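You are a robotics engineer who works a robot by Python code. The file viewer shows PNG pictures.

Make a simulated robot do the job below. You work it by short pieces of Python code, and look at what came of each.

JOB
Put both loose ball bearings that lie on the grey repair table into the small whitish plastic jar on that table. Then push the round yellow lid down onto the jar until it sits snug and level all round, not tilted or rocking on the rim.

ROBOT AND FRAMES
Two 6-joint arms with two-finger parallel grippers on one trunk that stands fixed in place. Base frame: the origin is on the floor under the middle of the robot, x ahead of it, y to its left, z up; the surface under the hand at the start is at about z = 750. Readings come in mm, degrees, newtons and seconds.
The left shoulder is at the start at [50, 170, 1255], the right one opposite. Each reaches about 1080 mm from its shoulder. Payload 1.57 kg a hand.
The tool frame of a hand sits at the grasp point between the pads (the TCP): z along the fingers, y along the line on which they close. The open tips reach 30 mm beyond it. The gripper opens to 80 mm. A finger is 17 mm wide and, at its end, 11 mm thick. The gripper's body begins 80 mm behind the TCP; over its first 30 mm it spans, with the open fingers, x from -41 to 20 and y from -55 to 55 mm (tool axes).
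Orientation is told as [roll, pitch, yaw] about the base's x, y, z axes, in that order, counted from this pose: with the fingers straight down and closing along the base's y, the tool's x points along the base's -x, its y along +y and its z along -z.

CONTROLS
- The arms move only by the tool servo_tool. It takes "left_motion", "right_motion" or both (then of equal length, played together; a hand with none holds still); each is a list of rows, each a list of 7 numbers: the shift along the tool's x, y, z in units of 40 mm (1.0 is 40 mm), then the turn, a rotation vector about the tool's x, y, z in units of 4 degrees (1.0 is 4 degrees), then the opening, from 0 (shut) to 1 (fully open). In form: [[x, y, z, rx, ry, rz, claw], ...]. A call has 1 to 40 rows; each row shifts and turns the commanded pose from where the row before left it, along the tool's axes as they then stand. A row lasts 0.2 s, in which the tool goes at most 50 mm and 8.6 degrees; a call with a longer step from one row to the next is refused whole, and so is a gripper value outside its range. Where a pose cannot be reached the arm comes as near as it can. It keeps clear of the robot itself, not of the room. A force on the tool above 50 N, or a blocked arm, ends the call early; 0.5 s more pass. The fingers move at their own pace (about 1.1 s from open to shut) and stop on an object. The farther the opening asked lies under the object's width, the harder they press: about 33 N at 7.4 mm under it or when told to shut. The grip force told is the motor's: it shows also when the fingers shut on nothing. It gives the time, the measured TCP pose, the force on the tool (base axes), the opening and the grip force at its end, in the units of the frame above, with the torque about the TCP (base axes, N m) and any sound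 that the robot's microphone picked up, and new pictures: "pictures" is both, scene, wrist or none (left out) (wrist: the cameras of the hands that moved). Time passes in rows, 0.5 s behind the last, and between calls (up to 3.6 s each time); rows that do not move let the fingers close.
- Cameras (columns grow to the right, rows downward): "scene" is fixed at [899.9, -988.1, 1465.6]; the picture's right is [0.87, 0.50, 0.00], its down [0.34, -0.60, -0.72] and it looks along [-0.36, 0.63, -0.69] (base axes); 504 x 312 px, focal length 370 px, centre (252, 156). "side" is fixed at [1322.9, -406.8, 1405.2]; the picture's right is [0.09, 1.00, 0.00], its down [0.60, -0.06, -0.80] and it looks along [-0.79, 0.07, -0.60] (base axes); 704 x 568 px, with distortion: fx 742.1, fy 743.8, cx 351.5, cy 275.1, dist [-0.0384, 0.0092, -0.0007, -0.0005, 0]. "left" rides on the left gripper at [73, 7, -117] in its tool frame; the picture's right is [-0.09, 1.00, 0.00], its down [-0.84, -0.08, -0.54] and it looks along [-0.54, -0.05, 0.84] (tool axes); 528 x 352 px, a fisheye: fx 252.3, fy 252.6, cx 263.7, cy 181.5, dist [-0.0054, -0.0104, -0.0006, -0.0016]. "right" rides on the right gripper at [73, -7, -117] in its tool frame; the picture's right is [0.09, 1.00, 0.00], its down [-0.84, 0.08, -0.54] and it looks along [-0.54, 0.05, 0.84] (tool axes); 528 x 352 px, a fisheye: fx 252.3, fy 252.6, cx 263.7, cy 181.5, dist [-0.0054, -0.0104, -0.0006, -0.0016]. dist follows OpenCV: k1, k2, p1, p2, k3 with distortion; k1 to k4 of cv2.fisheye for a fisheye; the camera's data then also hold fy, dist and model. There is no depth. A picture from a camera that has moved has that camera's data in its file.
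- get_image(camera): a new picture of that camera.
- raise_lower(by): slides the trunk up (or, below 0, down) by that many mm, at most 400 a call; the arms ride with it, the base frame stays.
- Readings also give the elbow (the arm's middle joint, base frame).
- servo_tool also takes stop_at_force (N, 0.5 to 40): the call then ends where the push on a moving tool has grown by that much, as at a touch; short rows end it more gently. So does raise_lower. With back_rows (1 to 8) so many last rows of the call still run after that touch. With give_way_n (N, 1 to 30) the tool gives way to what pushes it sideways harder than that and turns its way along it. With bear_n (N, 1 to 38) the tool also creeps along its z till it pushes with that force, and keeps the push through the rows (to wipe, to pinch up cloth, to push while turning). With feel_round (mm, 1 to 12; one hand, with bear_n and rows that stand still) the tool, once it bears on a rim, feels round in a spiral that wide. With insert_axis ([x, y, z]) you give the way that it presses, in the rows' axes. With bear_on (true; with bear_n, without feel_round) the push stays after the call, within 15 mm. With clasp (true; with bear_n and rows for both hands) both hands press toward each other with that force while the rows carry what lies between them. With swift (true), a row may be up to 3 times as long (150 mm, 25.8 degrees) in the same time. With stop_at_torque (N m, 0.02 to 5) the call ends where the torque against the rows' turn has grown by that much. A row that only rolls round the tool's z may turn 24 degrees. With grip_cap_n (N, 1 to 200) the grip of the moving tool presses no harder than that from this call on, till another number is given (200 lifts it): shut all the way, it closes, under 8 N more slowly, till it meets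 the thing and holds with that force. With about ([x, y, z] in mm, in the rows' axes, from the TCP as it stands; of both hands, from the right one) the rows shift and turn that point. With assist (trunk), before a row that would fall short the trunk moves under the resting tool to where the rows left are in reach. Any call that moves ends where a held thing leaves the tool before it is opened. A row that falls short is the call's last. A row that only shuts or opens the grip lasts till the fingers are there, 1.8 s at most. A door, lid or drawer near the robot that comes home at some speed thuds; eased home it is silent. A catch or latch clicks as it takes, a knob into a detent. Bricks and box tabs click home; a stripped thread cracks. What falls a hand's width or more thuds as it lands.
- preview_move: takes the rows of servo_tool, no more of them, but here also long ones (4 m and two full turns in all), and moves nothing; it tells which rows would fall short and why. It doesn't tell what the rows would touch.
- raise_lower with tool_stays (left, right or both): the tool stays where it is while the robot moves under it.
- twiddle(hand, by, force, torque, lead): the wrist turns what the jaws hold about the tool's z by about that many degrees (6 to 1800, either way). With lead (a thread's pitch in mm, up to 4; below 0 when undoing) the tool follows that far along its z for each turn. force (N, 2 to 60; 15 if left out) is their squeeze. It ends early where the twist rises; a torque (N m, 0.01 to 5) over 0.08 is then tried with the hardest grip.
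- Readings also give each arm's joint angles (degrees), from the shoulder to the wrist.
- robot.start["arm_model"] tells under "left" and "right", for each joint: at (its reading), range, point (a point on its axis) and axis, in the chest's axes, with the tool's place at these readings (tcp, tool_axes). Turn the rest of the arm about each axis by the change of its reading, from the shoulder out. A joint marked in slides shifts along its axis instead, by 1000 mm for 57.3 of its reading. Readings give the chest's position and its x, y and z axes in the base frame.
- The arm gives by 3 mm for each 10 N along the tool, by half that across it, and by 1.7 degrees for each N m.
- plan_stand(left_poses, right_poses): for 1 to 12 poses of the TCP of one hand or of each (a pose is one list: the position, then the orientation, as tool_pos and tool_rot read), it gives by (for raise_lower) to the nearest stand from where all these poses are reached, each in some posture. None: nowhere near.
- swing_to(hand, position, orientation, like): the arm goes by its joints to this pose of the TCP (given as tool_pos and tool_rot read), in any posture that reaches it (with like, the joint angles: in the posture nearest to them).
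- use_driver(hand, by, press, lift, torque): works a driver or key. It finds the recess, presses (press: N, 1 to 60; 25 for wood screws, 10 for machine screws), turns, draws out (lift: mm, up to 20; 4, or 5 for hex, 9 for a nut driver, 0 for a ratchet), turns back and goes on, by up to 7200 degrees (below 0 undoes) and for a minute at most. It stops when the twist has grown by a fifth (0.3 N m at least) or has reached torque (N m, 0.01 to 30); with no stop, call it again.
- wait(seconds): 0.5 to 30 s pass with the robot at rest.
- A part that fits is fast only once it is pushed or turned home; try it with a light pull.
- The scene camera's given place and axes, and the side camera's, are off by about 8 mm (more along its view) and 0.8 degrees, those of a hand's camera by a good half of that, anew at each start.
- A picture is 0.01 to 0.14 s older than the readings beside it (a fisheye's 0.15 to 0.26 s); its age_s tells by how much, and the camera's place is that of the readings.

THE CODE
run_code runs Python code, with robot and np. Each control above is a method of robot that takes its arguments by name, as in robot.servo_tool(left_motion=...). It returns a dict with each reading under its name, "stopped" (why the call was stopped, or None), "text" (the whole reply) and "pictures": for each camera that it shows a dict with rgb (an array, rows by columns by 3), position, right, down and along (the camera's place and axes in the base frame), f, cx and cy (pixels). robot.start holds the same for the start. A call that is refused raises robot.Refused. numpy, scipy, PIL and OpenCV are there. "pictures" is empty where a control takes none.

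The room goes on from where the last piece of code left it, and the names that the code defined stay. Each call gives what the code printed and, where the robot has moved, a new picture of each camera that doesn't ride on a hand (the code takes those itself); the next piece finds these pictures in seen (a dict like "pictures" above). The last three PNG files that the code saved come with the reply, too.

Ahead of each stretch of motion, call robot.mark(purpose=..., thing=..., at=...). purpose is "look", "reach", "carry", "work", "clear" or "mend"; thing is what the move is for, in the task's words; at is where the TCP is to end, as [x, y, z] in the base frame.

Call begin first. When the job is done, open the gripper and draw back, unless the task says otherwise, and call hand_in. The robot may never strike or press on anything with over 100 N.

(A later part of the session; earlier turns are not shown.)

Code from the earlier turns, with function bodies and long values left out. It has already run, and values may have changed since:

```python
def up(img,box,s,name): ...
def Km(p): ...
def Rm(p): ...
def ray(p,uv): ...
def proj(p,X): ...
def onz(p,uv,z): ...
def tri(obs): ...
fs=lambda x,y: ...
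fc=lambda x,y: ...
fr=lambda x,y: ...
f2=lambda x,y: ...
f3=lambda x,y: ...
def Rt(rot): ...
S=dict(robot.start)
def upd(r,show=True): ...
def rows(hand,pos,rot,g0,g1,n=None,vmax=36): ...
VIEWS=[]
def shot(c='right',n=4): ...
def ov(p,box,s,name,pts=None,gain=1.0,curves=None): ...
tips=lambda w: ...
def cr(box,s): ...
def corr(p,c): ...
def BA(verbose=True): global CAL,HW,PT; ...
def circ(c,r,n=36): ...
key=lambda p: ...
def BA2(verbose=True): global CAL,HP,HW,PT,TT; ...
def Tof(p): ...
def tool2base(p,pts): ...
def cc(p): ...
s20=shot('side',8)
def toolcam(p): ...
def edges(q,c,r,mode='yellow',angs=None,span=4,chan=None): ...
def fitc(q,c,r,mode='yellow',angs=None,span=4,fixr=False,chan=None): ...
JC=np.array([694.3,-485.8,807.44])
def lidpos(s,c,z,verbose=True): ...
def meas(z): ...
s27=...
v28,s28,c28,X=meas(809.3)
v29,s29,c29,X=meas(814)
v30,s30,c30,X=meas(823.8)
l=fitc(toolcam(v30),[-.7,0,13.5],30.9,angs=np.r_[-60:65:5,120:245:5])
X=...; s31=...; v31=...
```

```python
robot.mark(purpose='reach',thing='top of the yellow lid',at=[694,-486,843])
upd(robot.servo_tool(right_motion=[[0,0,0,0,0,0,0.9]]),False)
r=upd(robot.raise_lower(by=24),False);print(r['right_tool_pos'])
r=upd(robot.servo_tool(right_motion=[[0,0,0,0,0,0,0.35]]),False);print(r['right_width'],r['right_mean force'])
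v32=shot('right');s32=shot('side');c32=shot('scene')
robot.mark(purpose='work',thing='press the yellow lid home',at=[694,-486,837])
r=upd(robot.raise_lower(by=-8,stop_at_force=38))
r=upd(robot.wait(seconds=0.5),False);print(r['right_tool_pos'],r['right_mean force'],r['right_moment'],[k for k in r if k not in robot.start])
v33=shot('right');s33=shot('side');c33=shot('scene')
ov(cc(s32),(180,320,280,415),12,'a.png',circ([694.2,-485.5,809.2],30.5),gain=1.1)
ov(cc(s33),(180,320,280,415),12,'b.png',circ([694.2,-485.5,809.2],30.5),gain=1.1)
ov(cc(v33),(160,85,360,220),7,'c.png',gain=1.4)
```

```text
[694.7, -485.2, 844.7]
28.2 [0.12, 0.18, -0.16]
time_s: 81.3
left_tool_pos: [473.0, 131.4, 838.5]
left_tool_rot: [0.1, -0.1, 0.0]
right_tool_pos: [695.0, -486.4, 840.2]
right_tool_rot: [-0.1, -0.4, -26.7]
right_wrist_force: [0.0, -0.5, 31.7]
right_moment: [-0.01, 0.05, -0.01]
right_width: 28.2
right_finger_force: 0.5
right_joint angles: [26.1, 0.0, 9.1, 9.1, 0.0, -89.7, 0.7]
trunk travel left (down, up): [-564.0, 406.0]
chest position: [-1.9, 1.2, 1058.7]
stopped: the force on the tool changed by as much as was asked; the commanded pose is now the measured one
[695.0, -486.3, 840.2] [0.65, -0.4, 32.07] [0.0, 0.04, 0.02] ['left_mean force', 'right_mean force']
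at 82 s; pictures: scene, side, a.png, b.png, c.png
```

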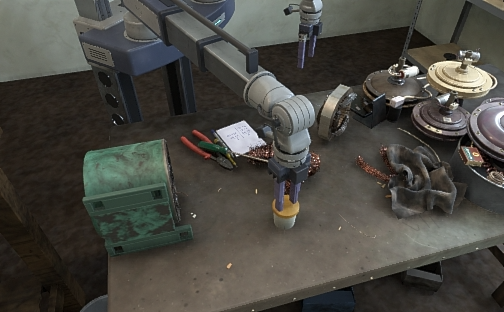

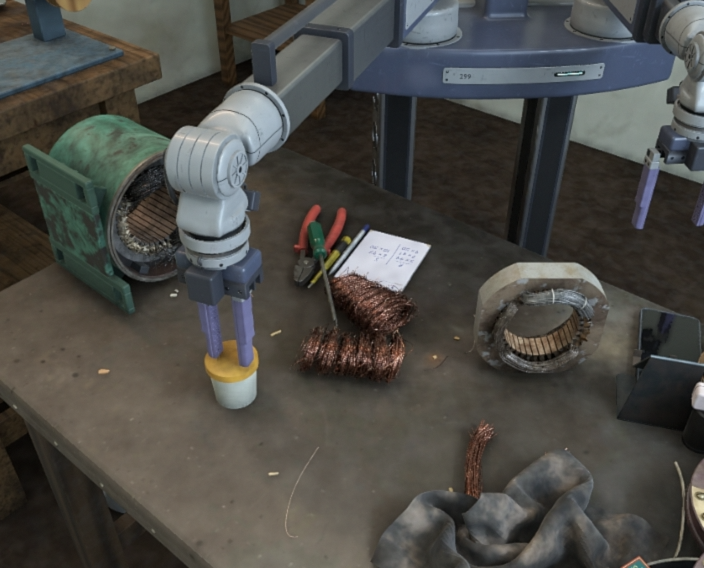

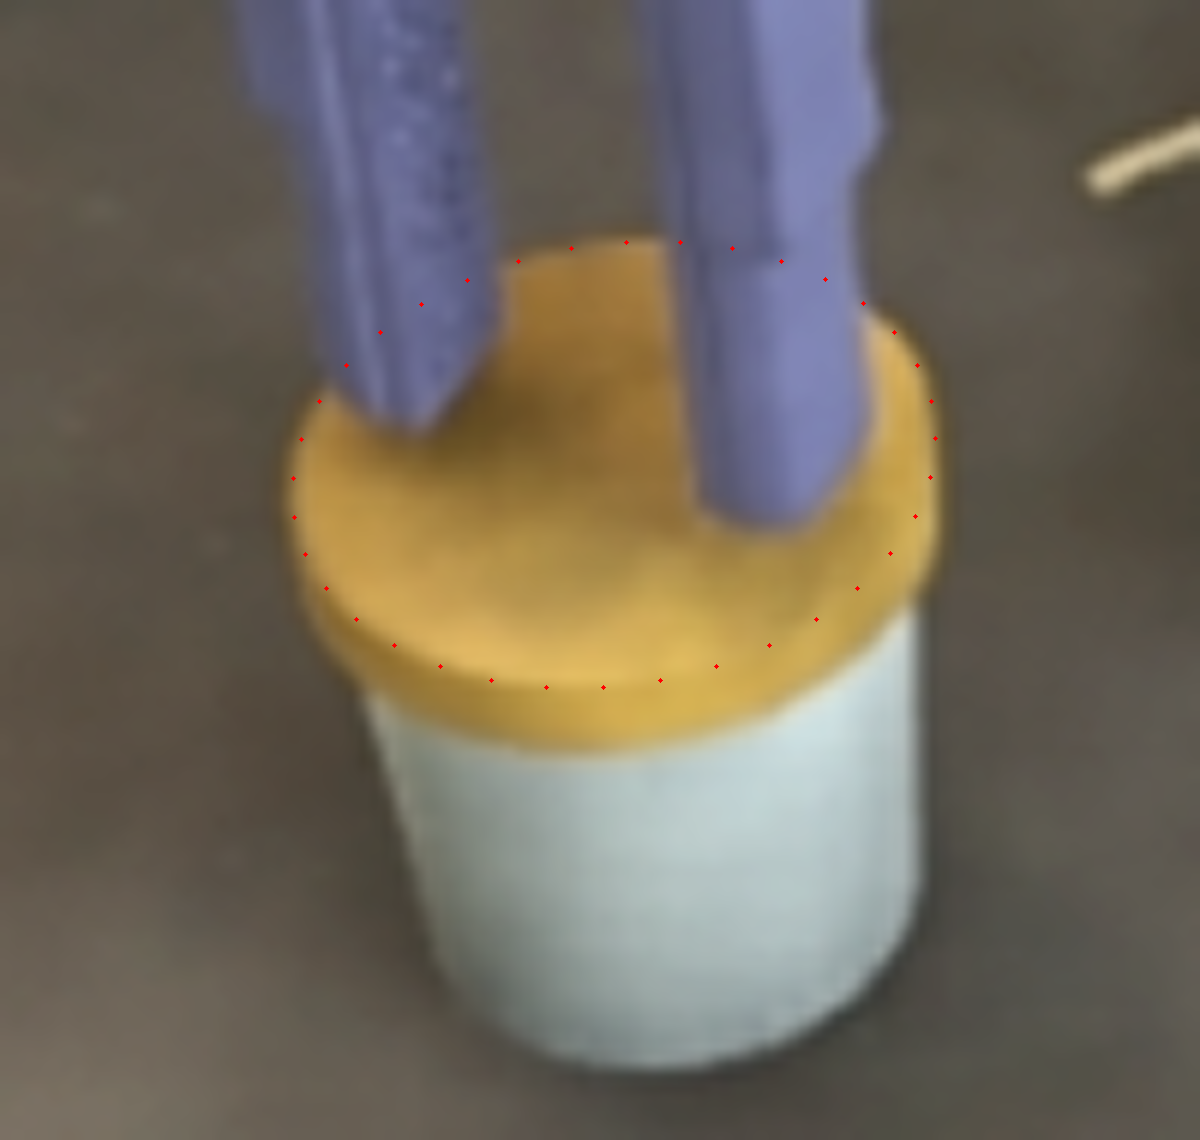

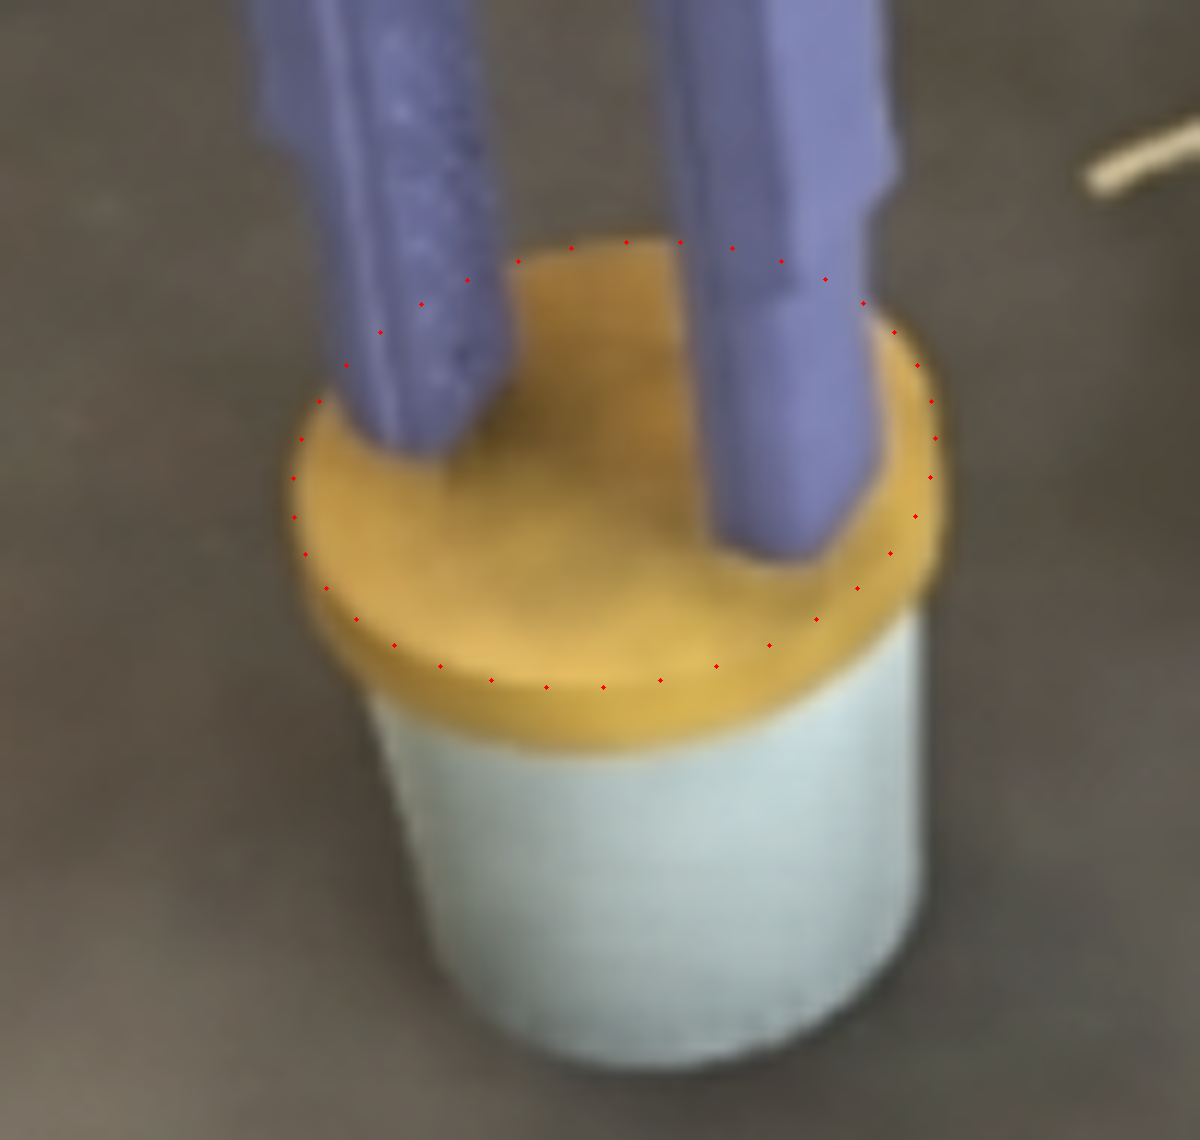

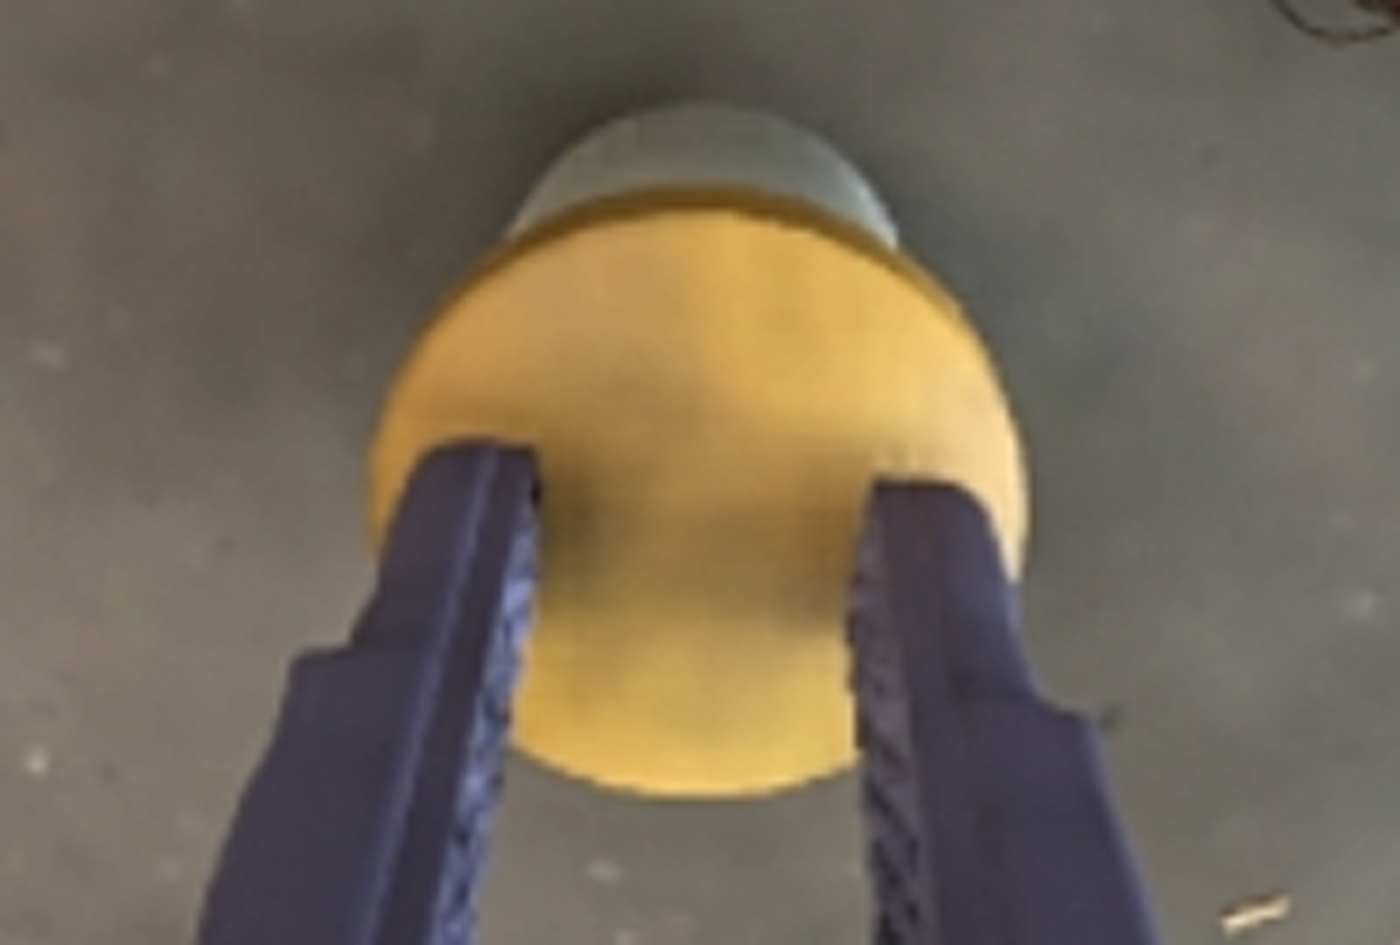

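```python
r=upd(robot.raise_lower(by=-0.7,stop_at_force=14),False);print(r['stopped'],r['right_wrist_force'],[k for k in r if k not in robot.start])
r=upd(robot.wait(seconds=1),False);print(r['right_tool_pos'],r['right_mean force'],r['right_moment'],[k for k in r if k not in robot.start])
s34=shot('side')
robot.mark(purpose='reach',thing='sides of the yellow lid, for a light pull',at=[694,-486,828])
r=upd(robot.raise_lower(by=7),False)
r=upd(robot.servo_tool(right_motion=[[0,0,0,0,0,0,0.92]]),False);print(r['right_tool_pos'],r['right_tool_rot'],r['right_width'],r['right_mean force'])
v35=shot('right');s35=shot('side');c35=shot('scene')
lidpos(s35,c35,809.2)
print(fitc(toolcam(v35),[0,0,34.5],30.8,angs=np.r_[-60:65:5,120:245:5]))
ov(cc(s34),(180,320,280,415),12,'a.png',circ([694.2,-485.5,809.2],30.5),gain=1.1)
ov(cc(s35),(180,320,280,415),12,'b.png',circ([694.2,-485.5,809.2],30.5),gain=1.1)
ov(cc(v35),(160,85,360,220),7,'c.png',gain=1.4)
```

```text
None [0.0, -1.2, 39.2] []
[694.8, -486.0, 840.1] [0.66, -1.12, 40.65] [0.01, 0.06, -0.03] ['left_mean force', 'right_mean force']
[696.9, -486.4, 844.0] [0.0, -0.4, -26.9] 73.9 [-0.09, 0.01, -0.03]
side (array([ 693.95, -485.48,  809.2 ]), np.float64(30.5), np.float64(0.11), 49) 
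scene (array([ 693.94, -485.18,  809.2 ]), np.float64(30.54), np.float64(0.13), 48) 
tri (array([ 694.1, -485.4,  809.4]), [[0.0, -0.1], [0.0, 0.0]])
(array([ 2.43,  0.23, 34.5 ]), np.float64(30.73), np.float64(0.08), 50)
at 86 s; pictures: scene, side, a.png, b.png, c.png
```

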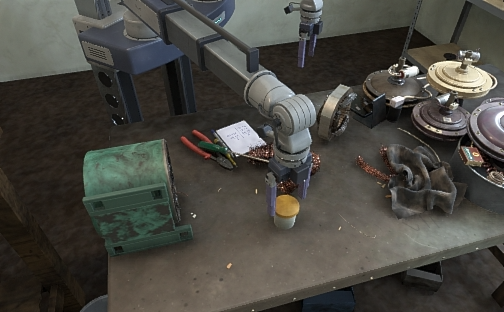

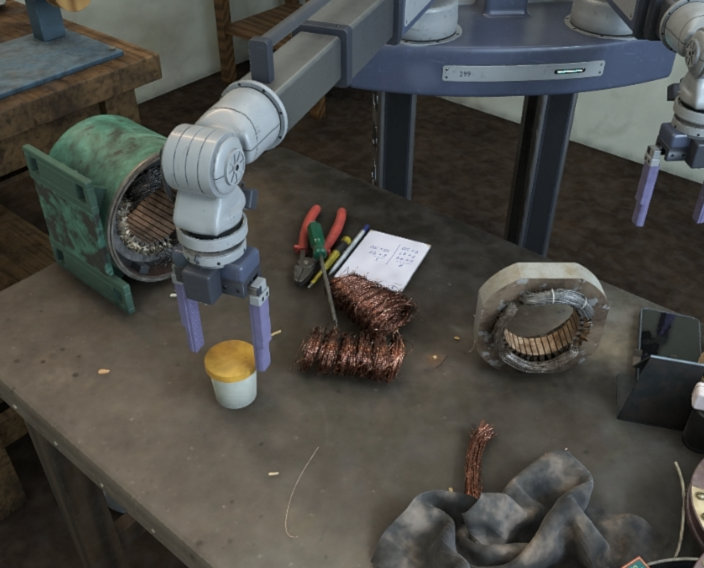

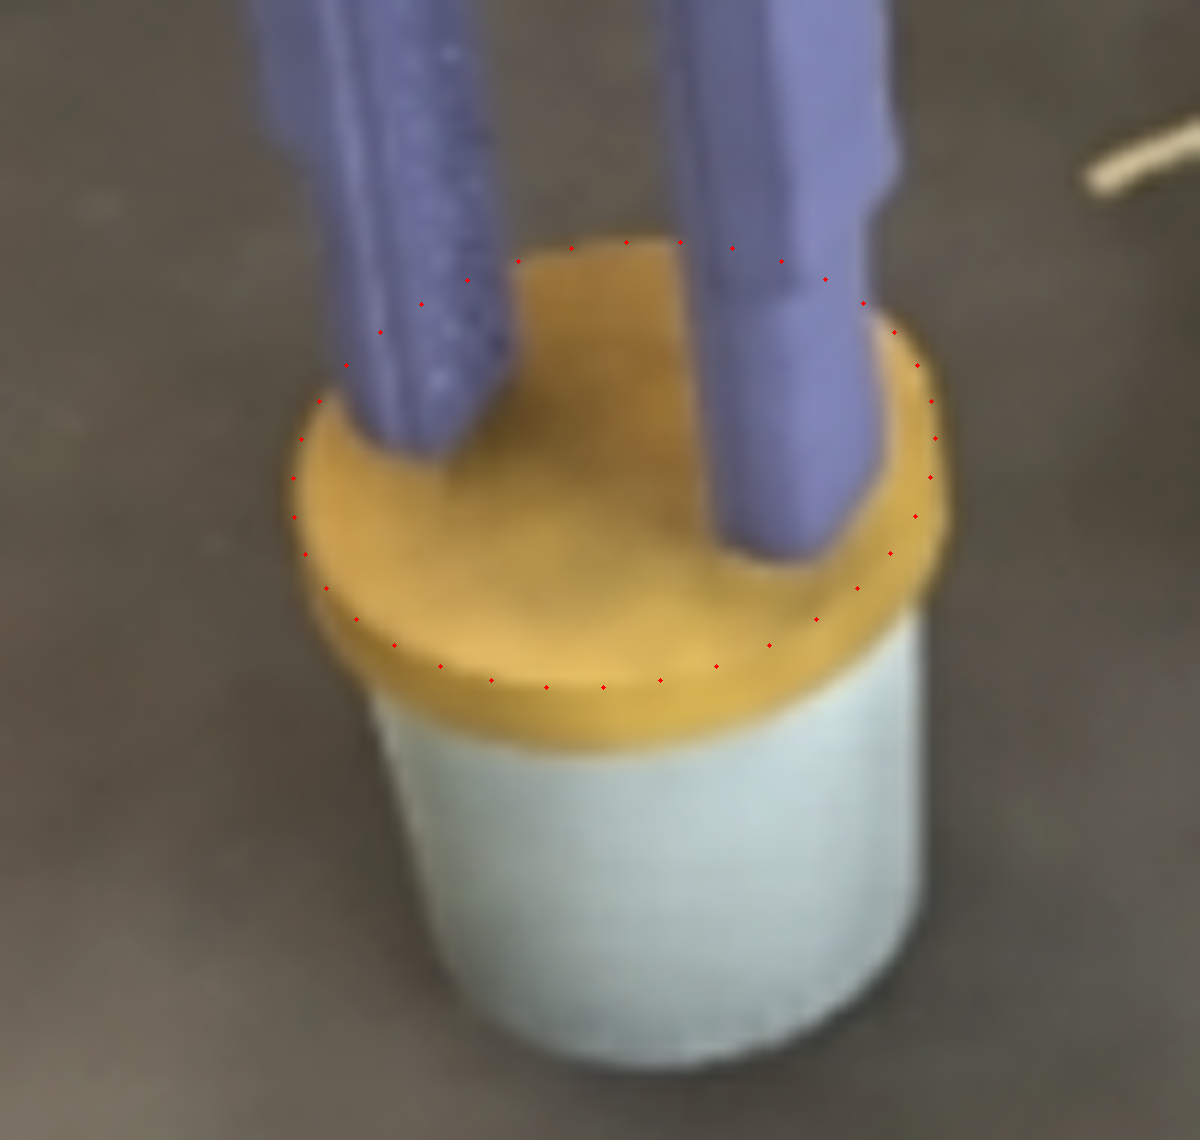

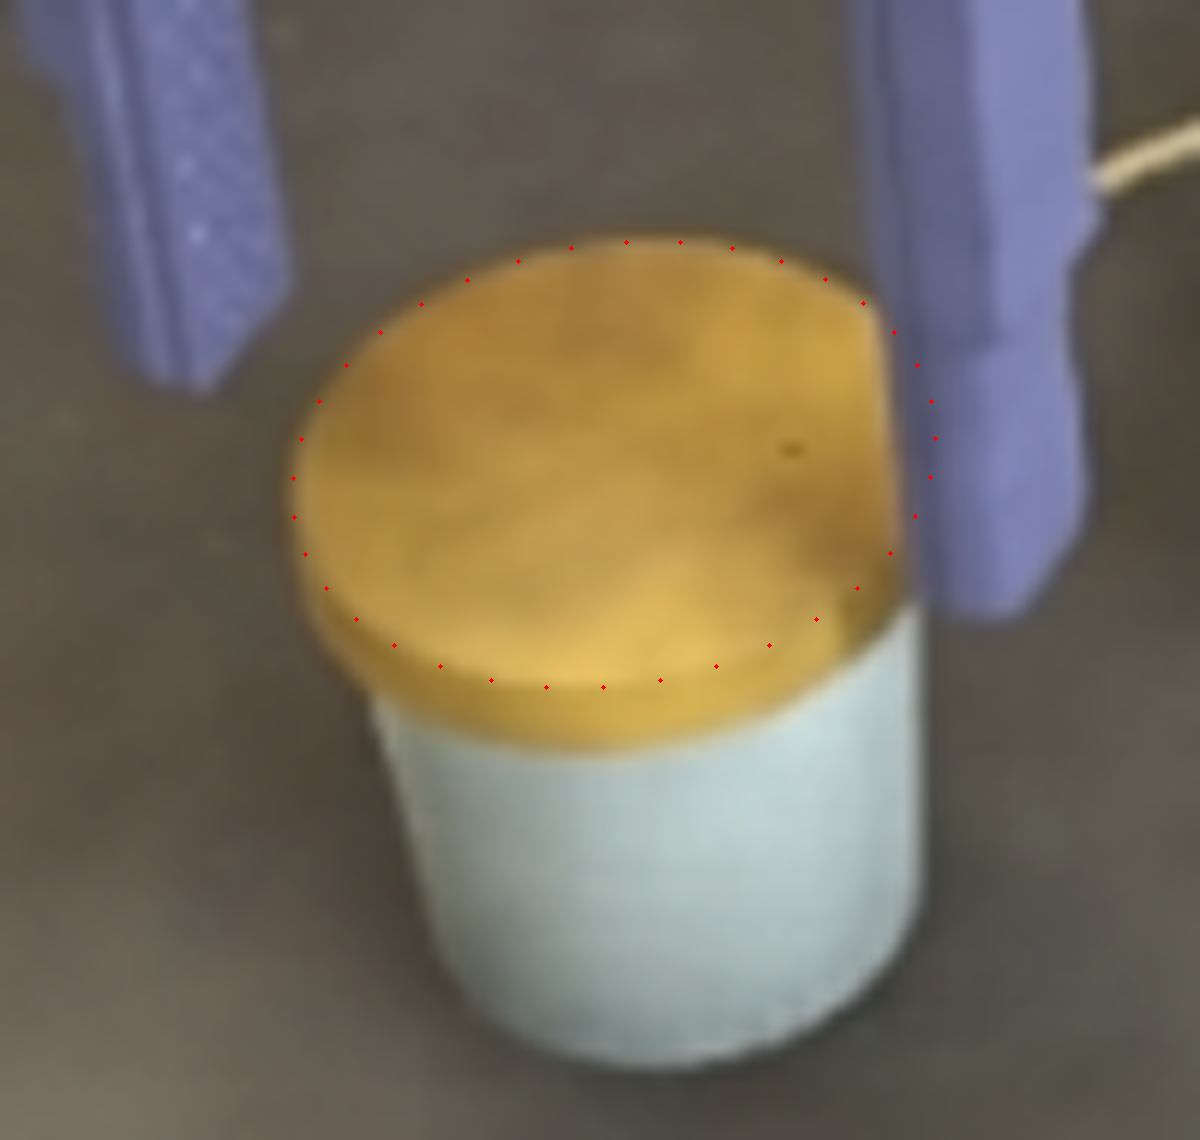

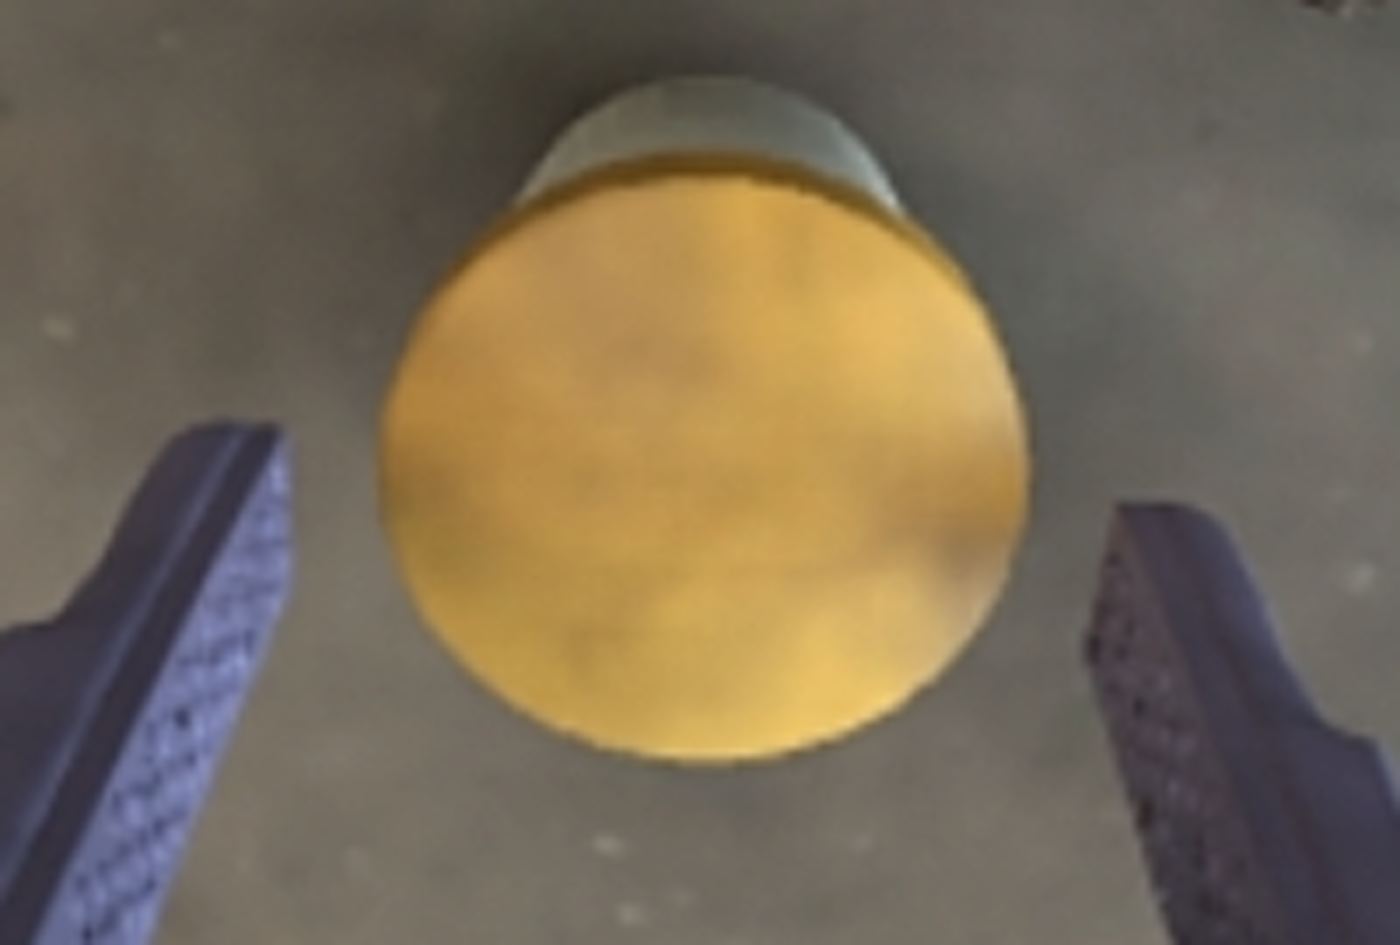

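```python
upd(robot.raise_lower(by=-18,stop_at_force=5),False)
r=upd(robot.servo_tool(right_motion=[[0,0,0,0,0,0,0]],grip_cap_n=30),False);print(r['right_width'],r['right_mean force'])
s36=shot('side');c36=shot('scene');lidpos(s36,c36,809.3)
robot.mark(purpose='work',thing='light pull on the yellow lid',at=[696,-486,830])
r=upd(robot.raise_lower(by=4,stop_at_force=4),False);print(r['stopped'],r['right_wrist_force'],[k for k in r if k not in robot.start])
r=upd(robot.wait(seconds=1),False);print(r['right_tool_pos'],r['right_mean force'])
v37=shot('right');s37=shot('side');c37=shot('scene');lidpos(s37,c37,813.3)
for n,s in [('s35',s35),('s36',s36),('s37',s37)]: print(n,'foot',fitc(cc(s),[*JC[:2],750],24,'edge',angs=np.r_[-60:70:4],span=5,fixr=True))
ov(cc(s37),(180,320,280,415),12,'b.png',circ([*JC[:2],750],24),gain=1.1)
ov(cc(v37),(160,85,360,220),7,'c.png',gain=1.4)
```

```text
62.4 [-0.32, 0.2, 0.21]
side (array([ 694.2 , -485.82,  809.3 ]), np.float64(30.55), np.float64(0.16), 51) 
scene (array([ 694.31, -485.47,  809.3 ]), np.float64(30.57), np.float64(0.27), 48) 
tri (array([ 694.4, -485.8,  809.6]), [[0.0, -0.0], [0.0, 0.0]])
None [-0.6, 0.6, 0.0] []
[697.2, -487.1, 829.4] [-0.27, 0.48, -0.24]
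side (array([ 694.56, -485.79,  813.3 ]), np.float64(30.64), np.float64(0.01), 49) 
scene (array([ 694.49, -485.75,  813.3 ]), np.float64(30.5), np.float64(0.29), 48) 
tri (array([ 694.5, -485.8,  813.3]), [[0.0, -0.0], [0.0, 0.0]])
s35 foot (array([ 693.61, -484.95,  750.  ]), 24, np.float64(0.02), 33)
s36 foot (array([ 693.62, -485.06,  750.  ]), 24, np.float64(0.14), 33)
s37 foot (array([ 693.72, -485.25,  750.  ]), 24, np.float64(0.14), 33)
at 90 s; pictures: scene, side, b.png, c.png
```

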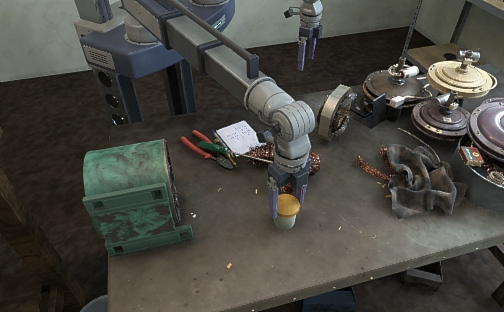

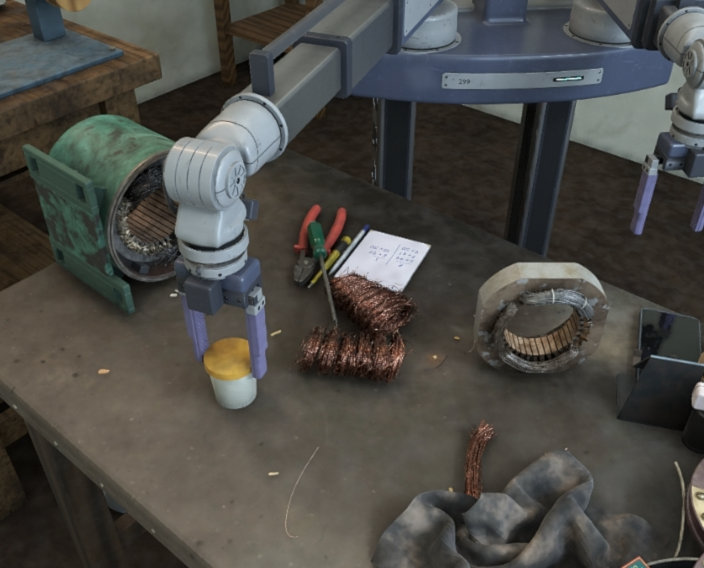

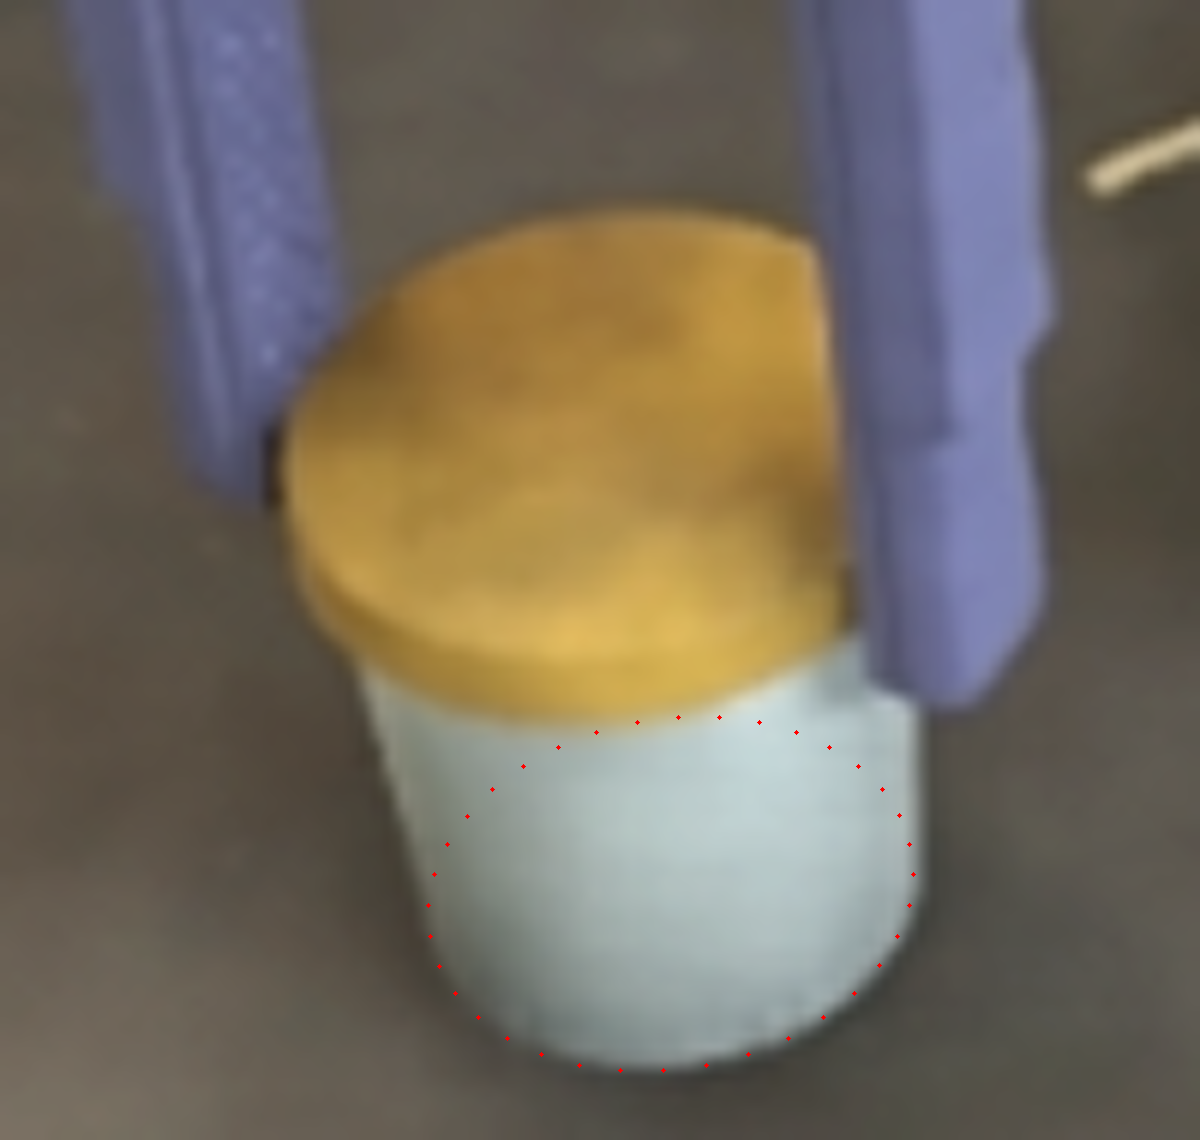

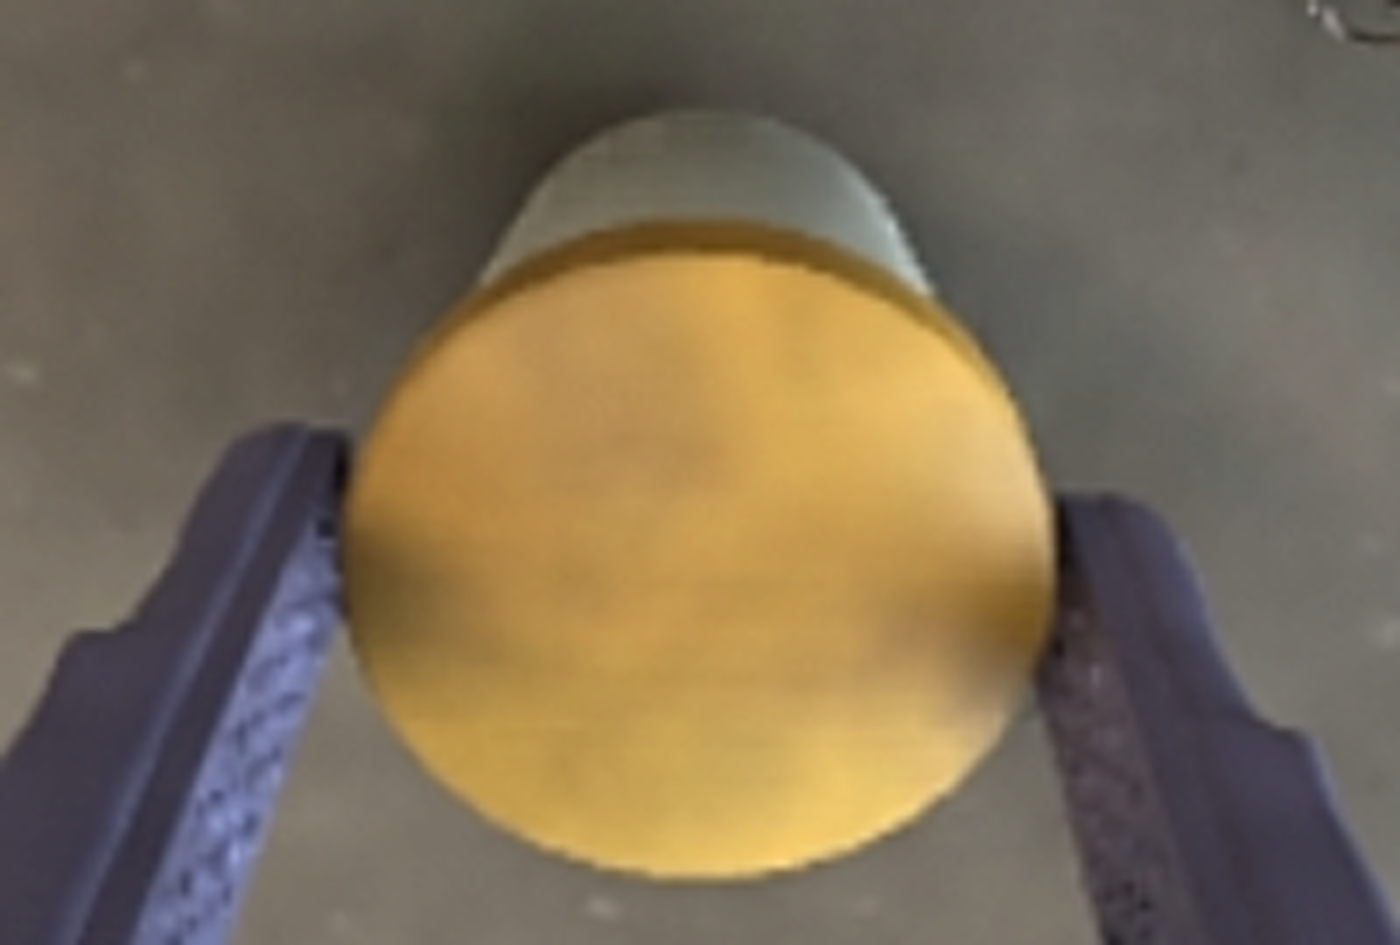

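```python
robot.mark(purpose='work',thing='lift the yellow lid clear and centre it',at=[696,-486.5,851])
upd(robot.raise_lower(by=22,stop_at_force=15),False)
s38=shot('side');f=fitc(cc(s38),[*JC[:2],750],24,'edge',angs=np.r_[-60:70:4],span=5,fixr=True);print(f)
J2=np.array([694.15,-485.75])+f[0][:2]-[694.36,-485.6];print(J2)
d=Rt(S['right_tool_rot']).T@np.r_[J2-[694.5,-485.8],0];print(d)
assert np.linalg.norm(d)<3
upd(robot.servo_tool(right_motion=[[d[0]/40,d[1]/40,0,0,0,0,0],[0,0,0,0,0,0,0],[0,0,0,0,0,0,0]]))
v39=shot('right');s39=shot('side',8);c39=shot('scene',8);a,b,X=lidpos(s39,c39,835.3);print('offset',X[0][:2]-J2)
ov(cc(s39),(180,305,280,415),11,'b.png',circ([*J2,807.4],28),gain=1.1)
ov(cc(v39),(160,75,360,220),7,'c.png',gain=1.4)
```

```text
(array([ 693.69, -485.21,  750.  ]), 24, np.float64(0.13), 33)
[ 693.48 -485.36]
[ 1.1088169  -0.06715047 -0.00398772]
time_s: 93.2
left_tool_pos: [475.5, 129.9, 851.2]
left_tool_rot: [0.2, 0.0, 0.0]
right_tool_pos: [695.9, -487.5, 851.8]
right_tool_rot: [0.1, -0.3, -26.8]
right_wrist_force: [-0.6, 0.2, -0.8]
right_mean force: [-0.15, 0.21, -0.64]
right_moment: [0.0, 0.0, -0.01]
right_width: 62.4
right_finger_force: 33.2
right_joint angles: [26.2, 0.0, 9.1, 9.1, 0.1, -89.7, 0.6]
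right joints allow a turn about the tool's z of: [170.0, -170.0]
trunk travel left (down, up): [-578.0, 392.0]
chest position: [0.8, -0.5, 1071.2]
side (array([ 693.6 , -485.33,  835.3 ]), np.float64(30.6), np.float64(0.16), 46) 
scene (array([ 693.66, -485.24,  835.3 ]), np.float64(30.27), np.float64(0.25), 48) 
tri (array([ 693.7, -485.3,  835.4]), [[0.0, -0.0], [0.0, 0.0]])
offset [0.22 0.06]
at 93 s; pictures: scene, side, b.png, c.png
```

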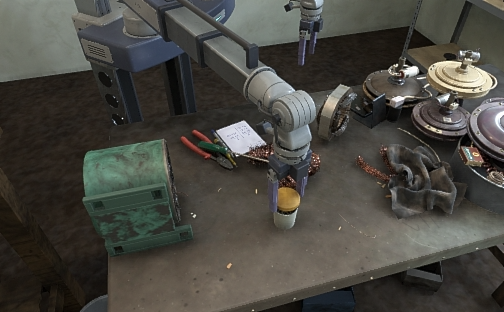

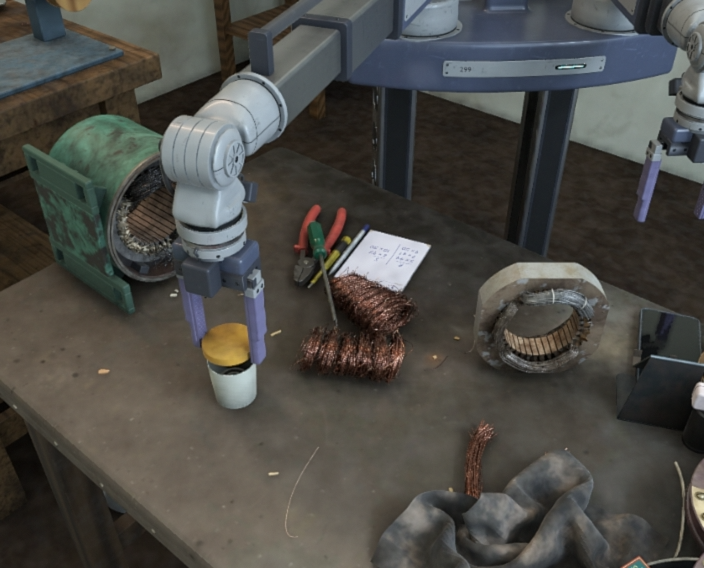

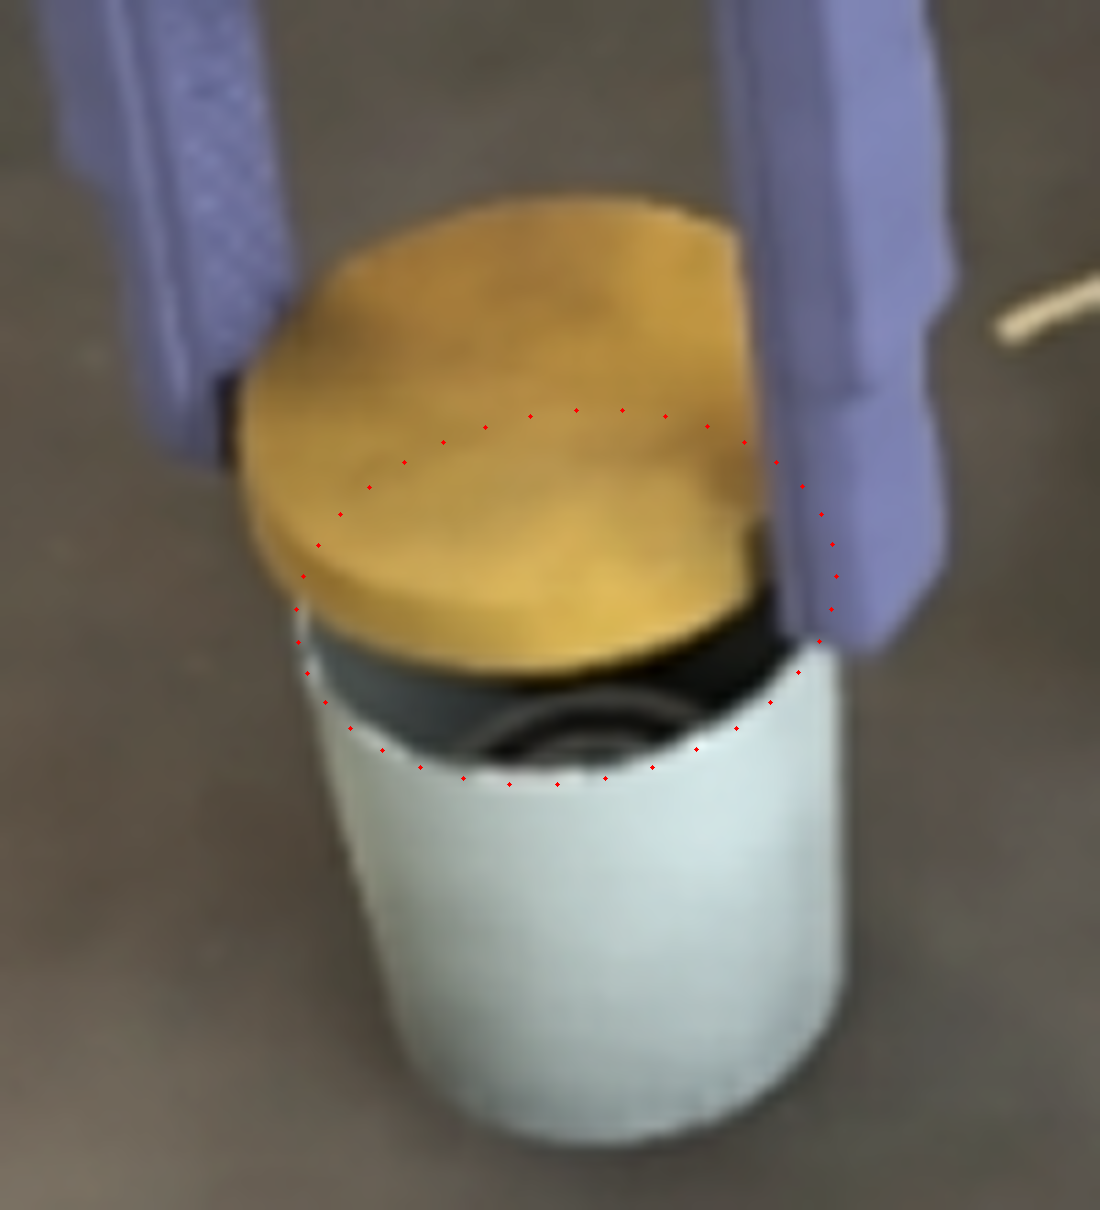

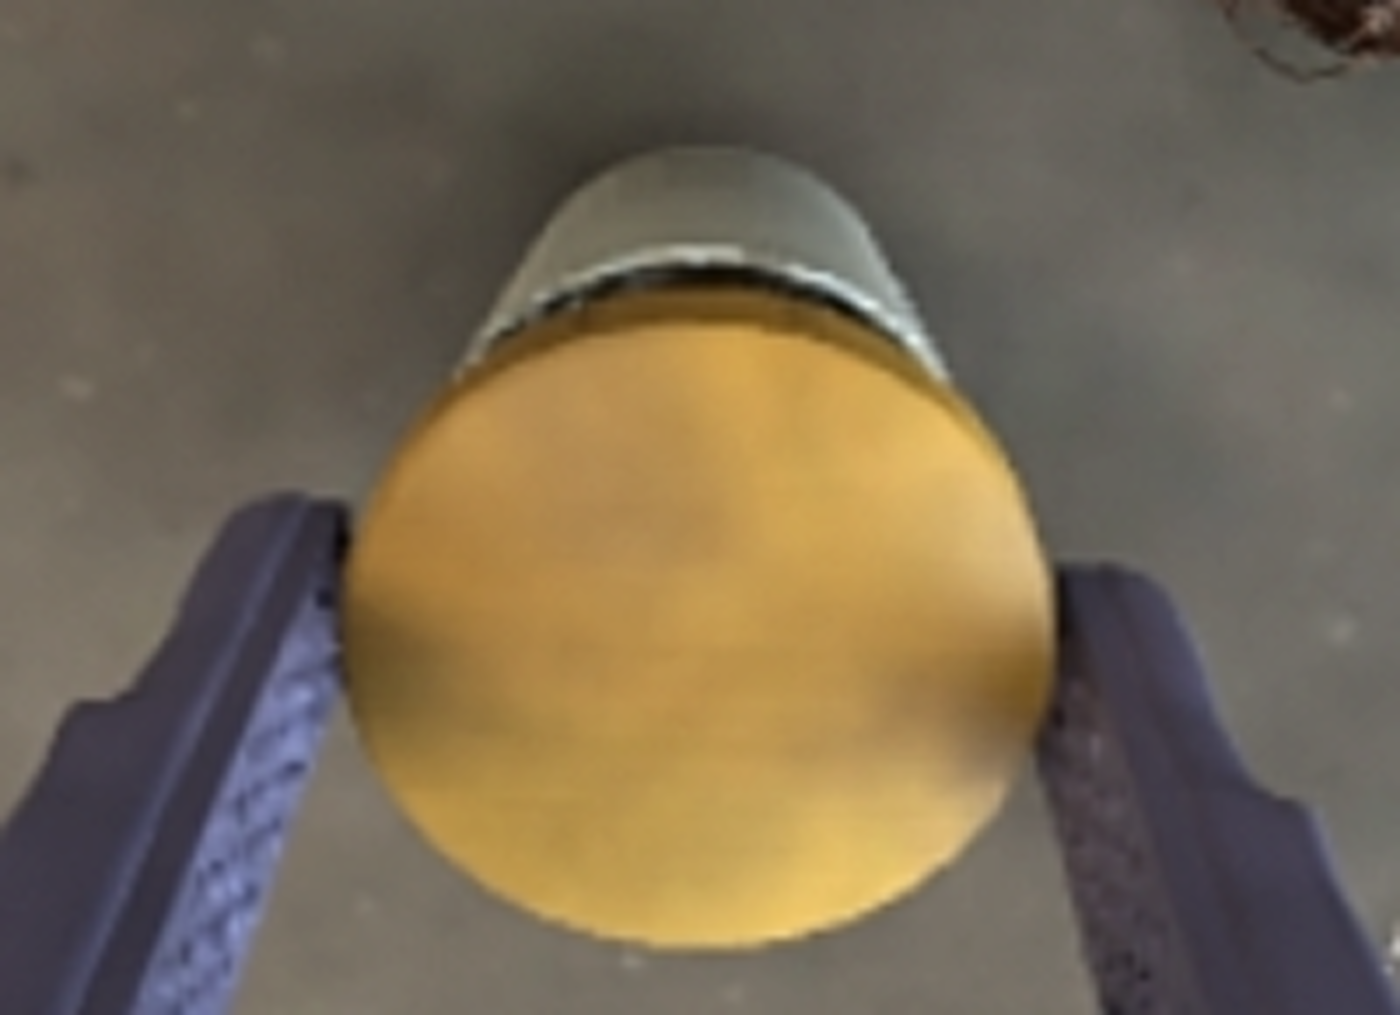

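```python
robot.mark(purpose='work',thing='push the yellow lid onto the jar',at=[696,-486.5,825])
r=upd(robot.raise_lower(by=-26.9,stop_at_force=15),False);print(r['stopped'],r['right_wrist_force'],[k for k in r if k not in robot.start])
s40=shot('side');c40=shot('scene');a,b,X=lidpos(s40,c40,809.3)
assert abs(X[0][2]-809.3)<1
robot.mark(purpose='reach',thing='top of the yellow lid',at=[694,-485.5,844])
upd(robot.servo_tool(right_motion=[[0,0,0,0,0,0,0.9]]),False)
r=upd(robot.raise_lower(by=20),False);print(r['right_tool_pos'])
r=upd(robot.servo_tool(right_motion=[[2/40,0,0,0,0,0,0.35],[0,0,0,0,0,0,0.35],[0,0,0,0,0,0,0.35]]),False);print(r['right_tool_pos'],r['right_width'],r['right_mean force'])
robot.mark(purpose='work',thing='press the yellow lid home',at=[694,-485.5,839])
r=upd(robot.raise_lower(by=-9,stop_at_force=40),False);print(r['stopped'],r['right_wrist_force'],[k for k in r if k not in robot.start])
r=upd(robot.wait(seconds=1),False);print(r['right_tool_pos'],r['right_mean force'],r['right_moment'],[k for k in r if k not in robot.start])
v41=shot('right');s41=shot('side')
ov(cc(s41),(180,320,280,415),12,'b.png',circ([*J2,809.2],30.5),gain=1.1)
ov(cc(v41),(160,85,360,220),7,'c.png',gain=1.4)
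```

```text
None [0.7, 0.4, 7.9] []
side (array([ 693.45, -484.89,  809.3 ]), np.float64(30.5), np.float64(0.14), 49) 
scene (array([ 693.56, -484.76,  809.3 ]), np.float64(30.47), np.float64(0.24), 48) 
tri (array([ 693.6, -484.9,  809.4]), [[-0.0, 0.0], [-0.0, -0.0]])
[696.2, -487.8, 845.9]
[694.2, -486.4, 844.2] 27.9 [-0.17, 0.2, -0.06]
the force on the tool changed by as much as was asked; the commanded pose is now the measured one [-0.1, 0.6, 31.6] []
[693.8, -484.1, 839.9] [-0.44, 0.54, 31.75] [-0.03, 0.09, -0.03] ['left_mean force', 'right_mean force']
at 101 s; pictures: scene, side, b.png, c.png
```

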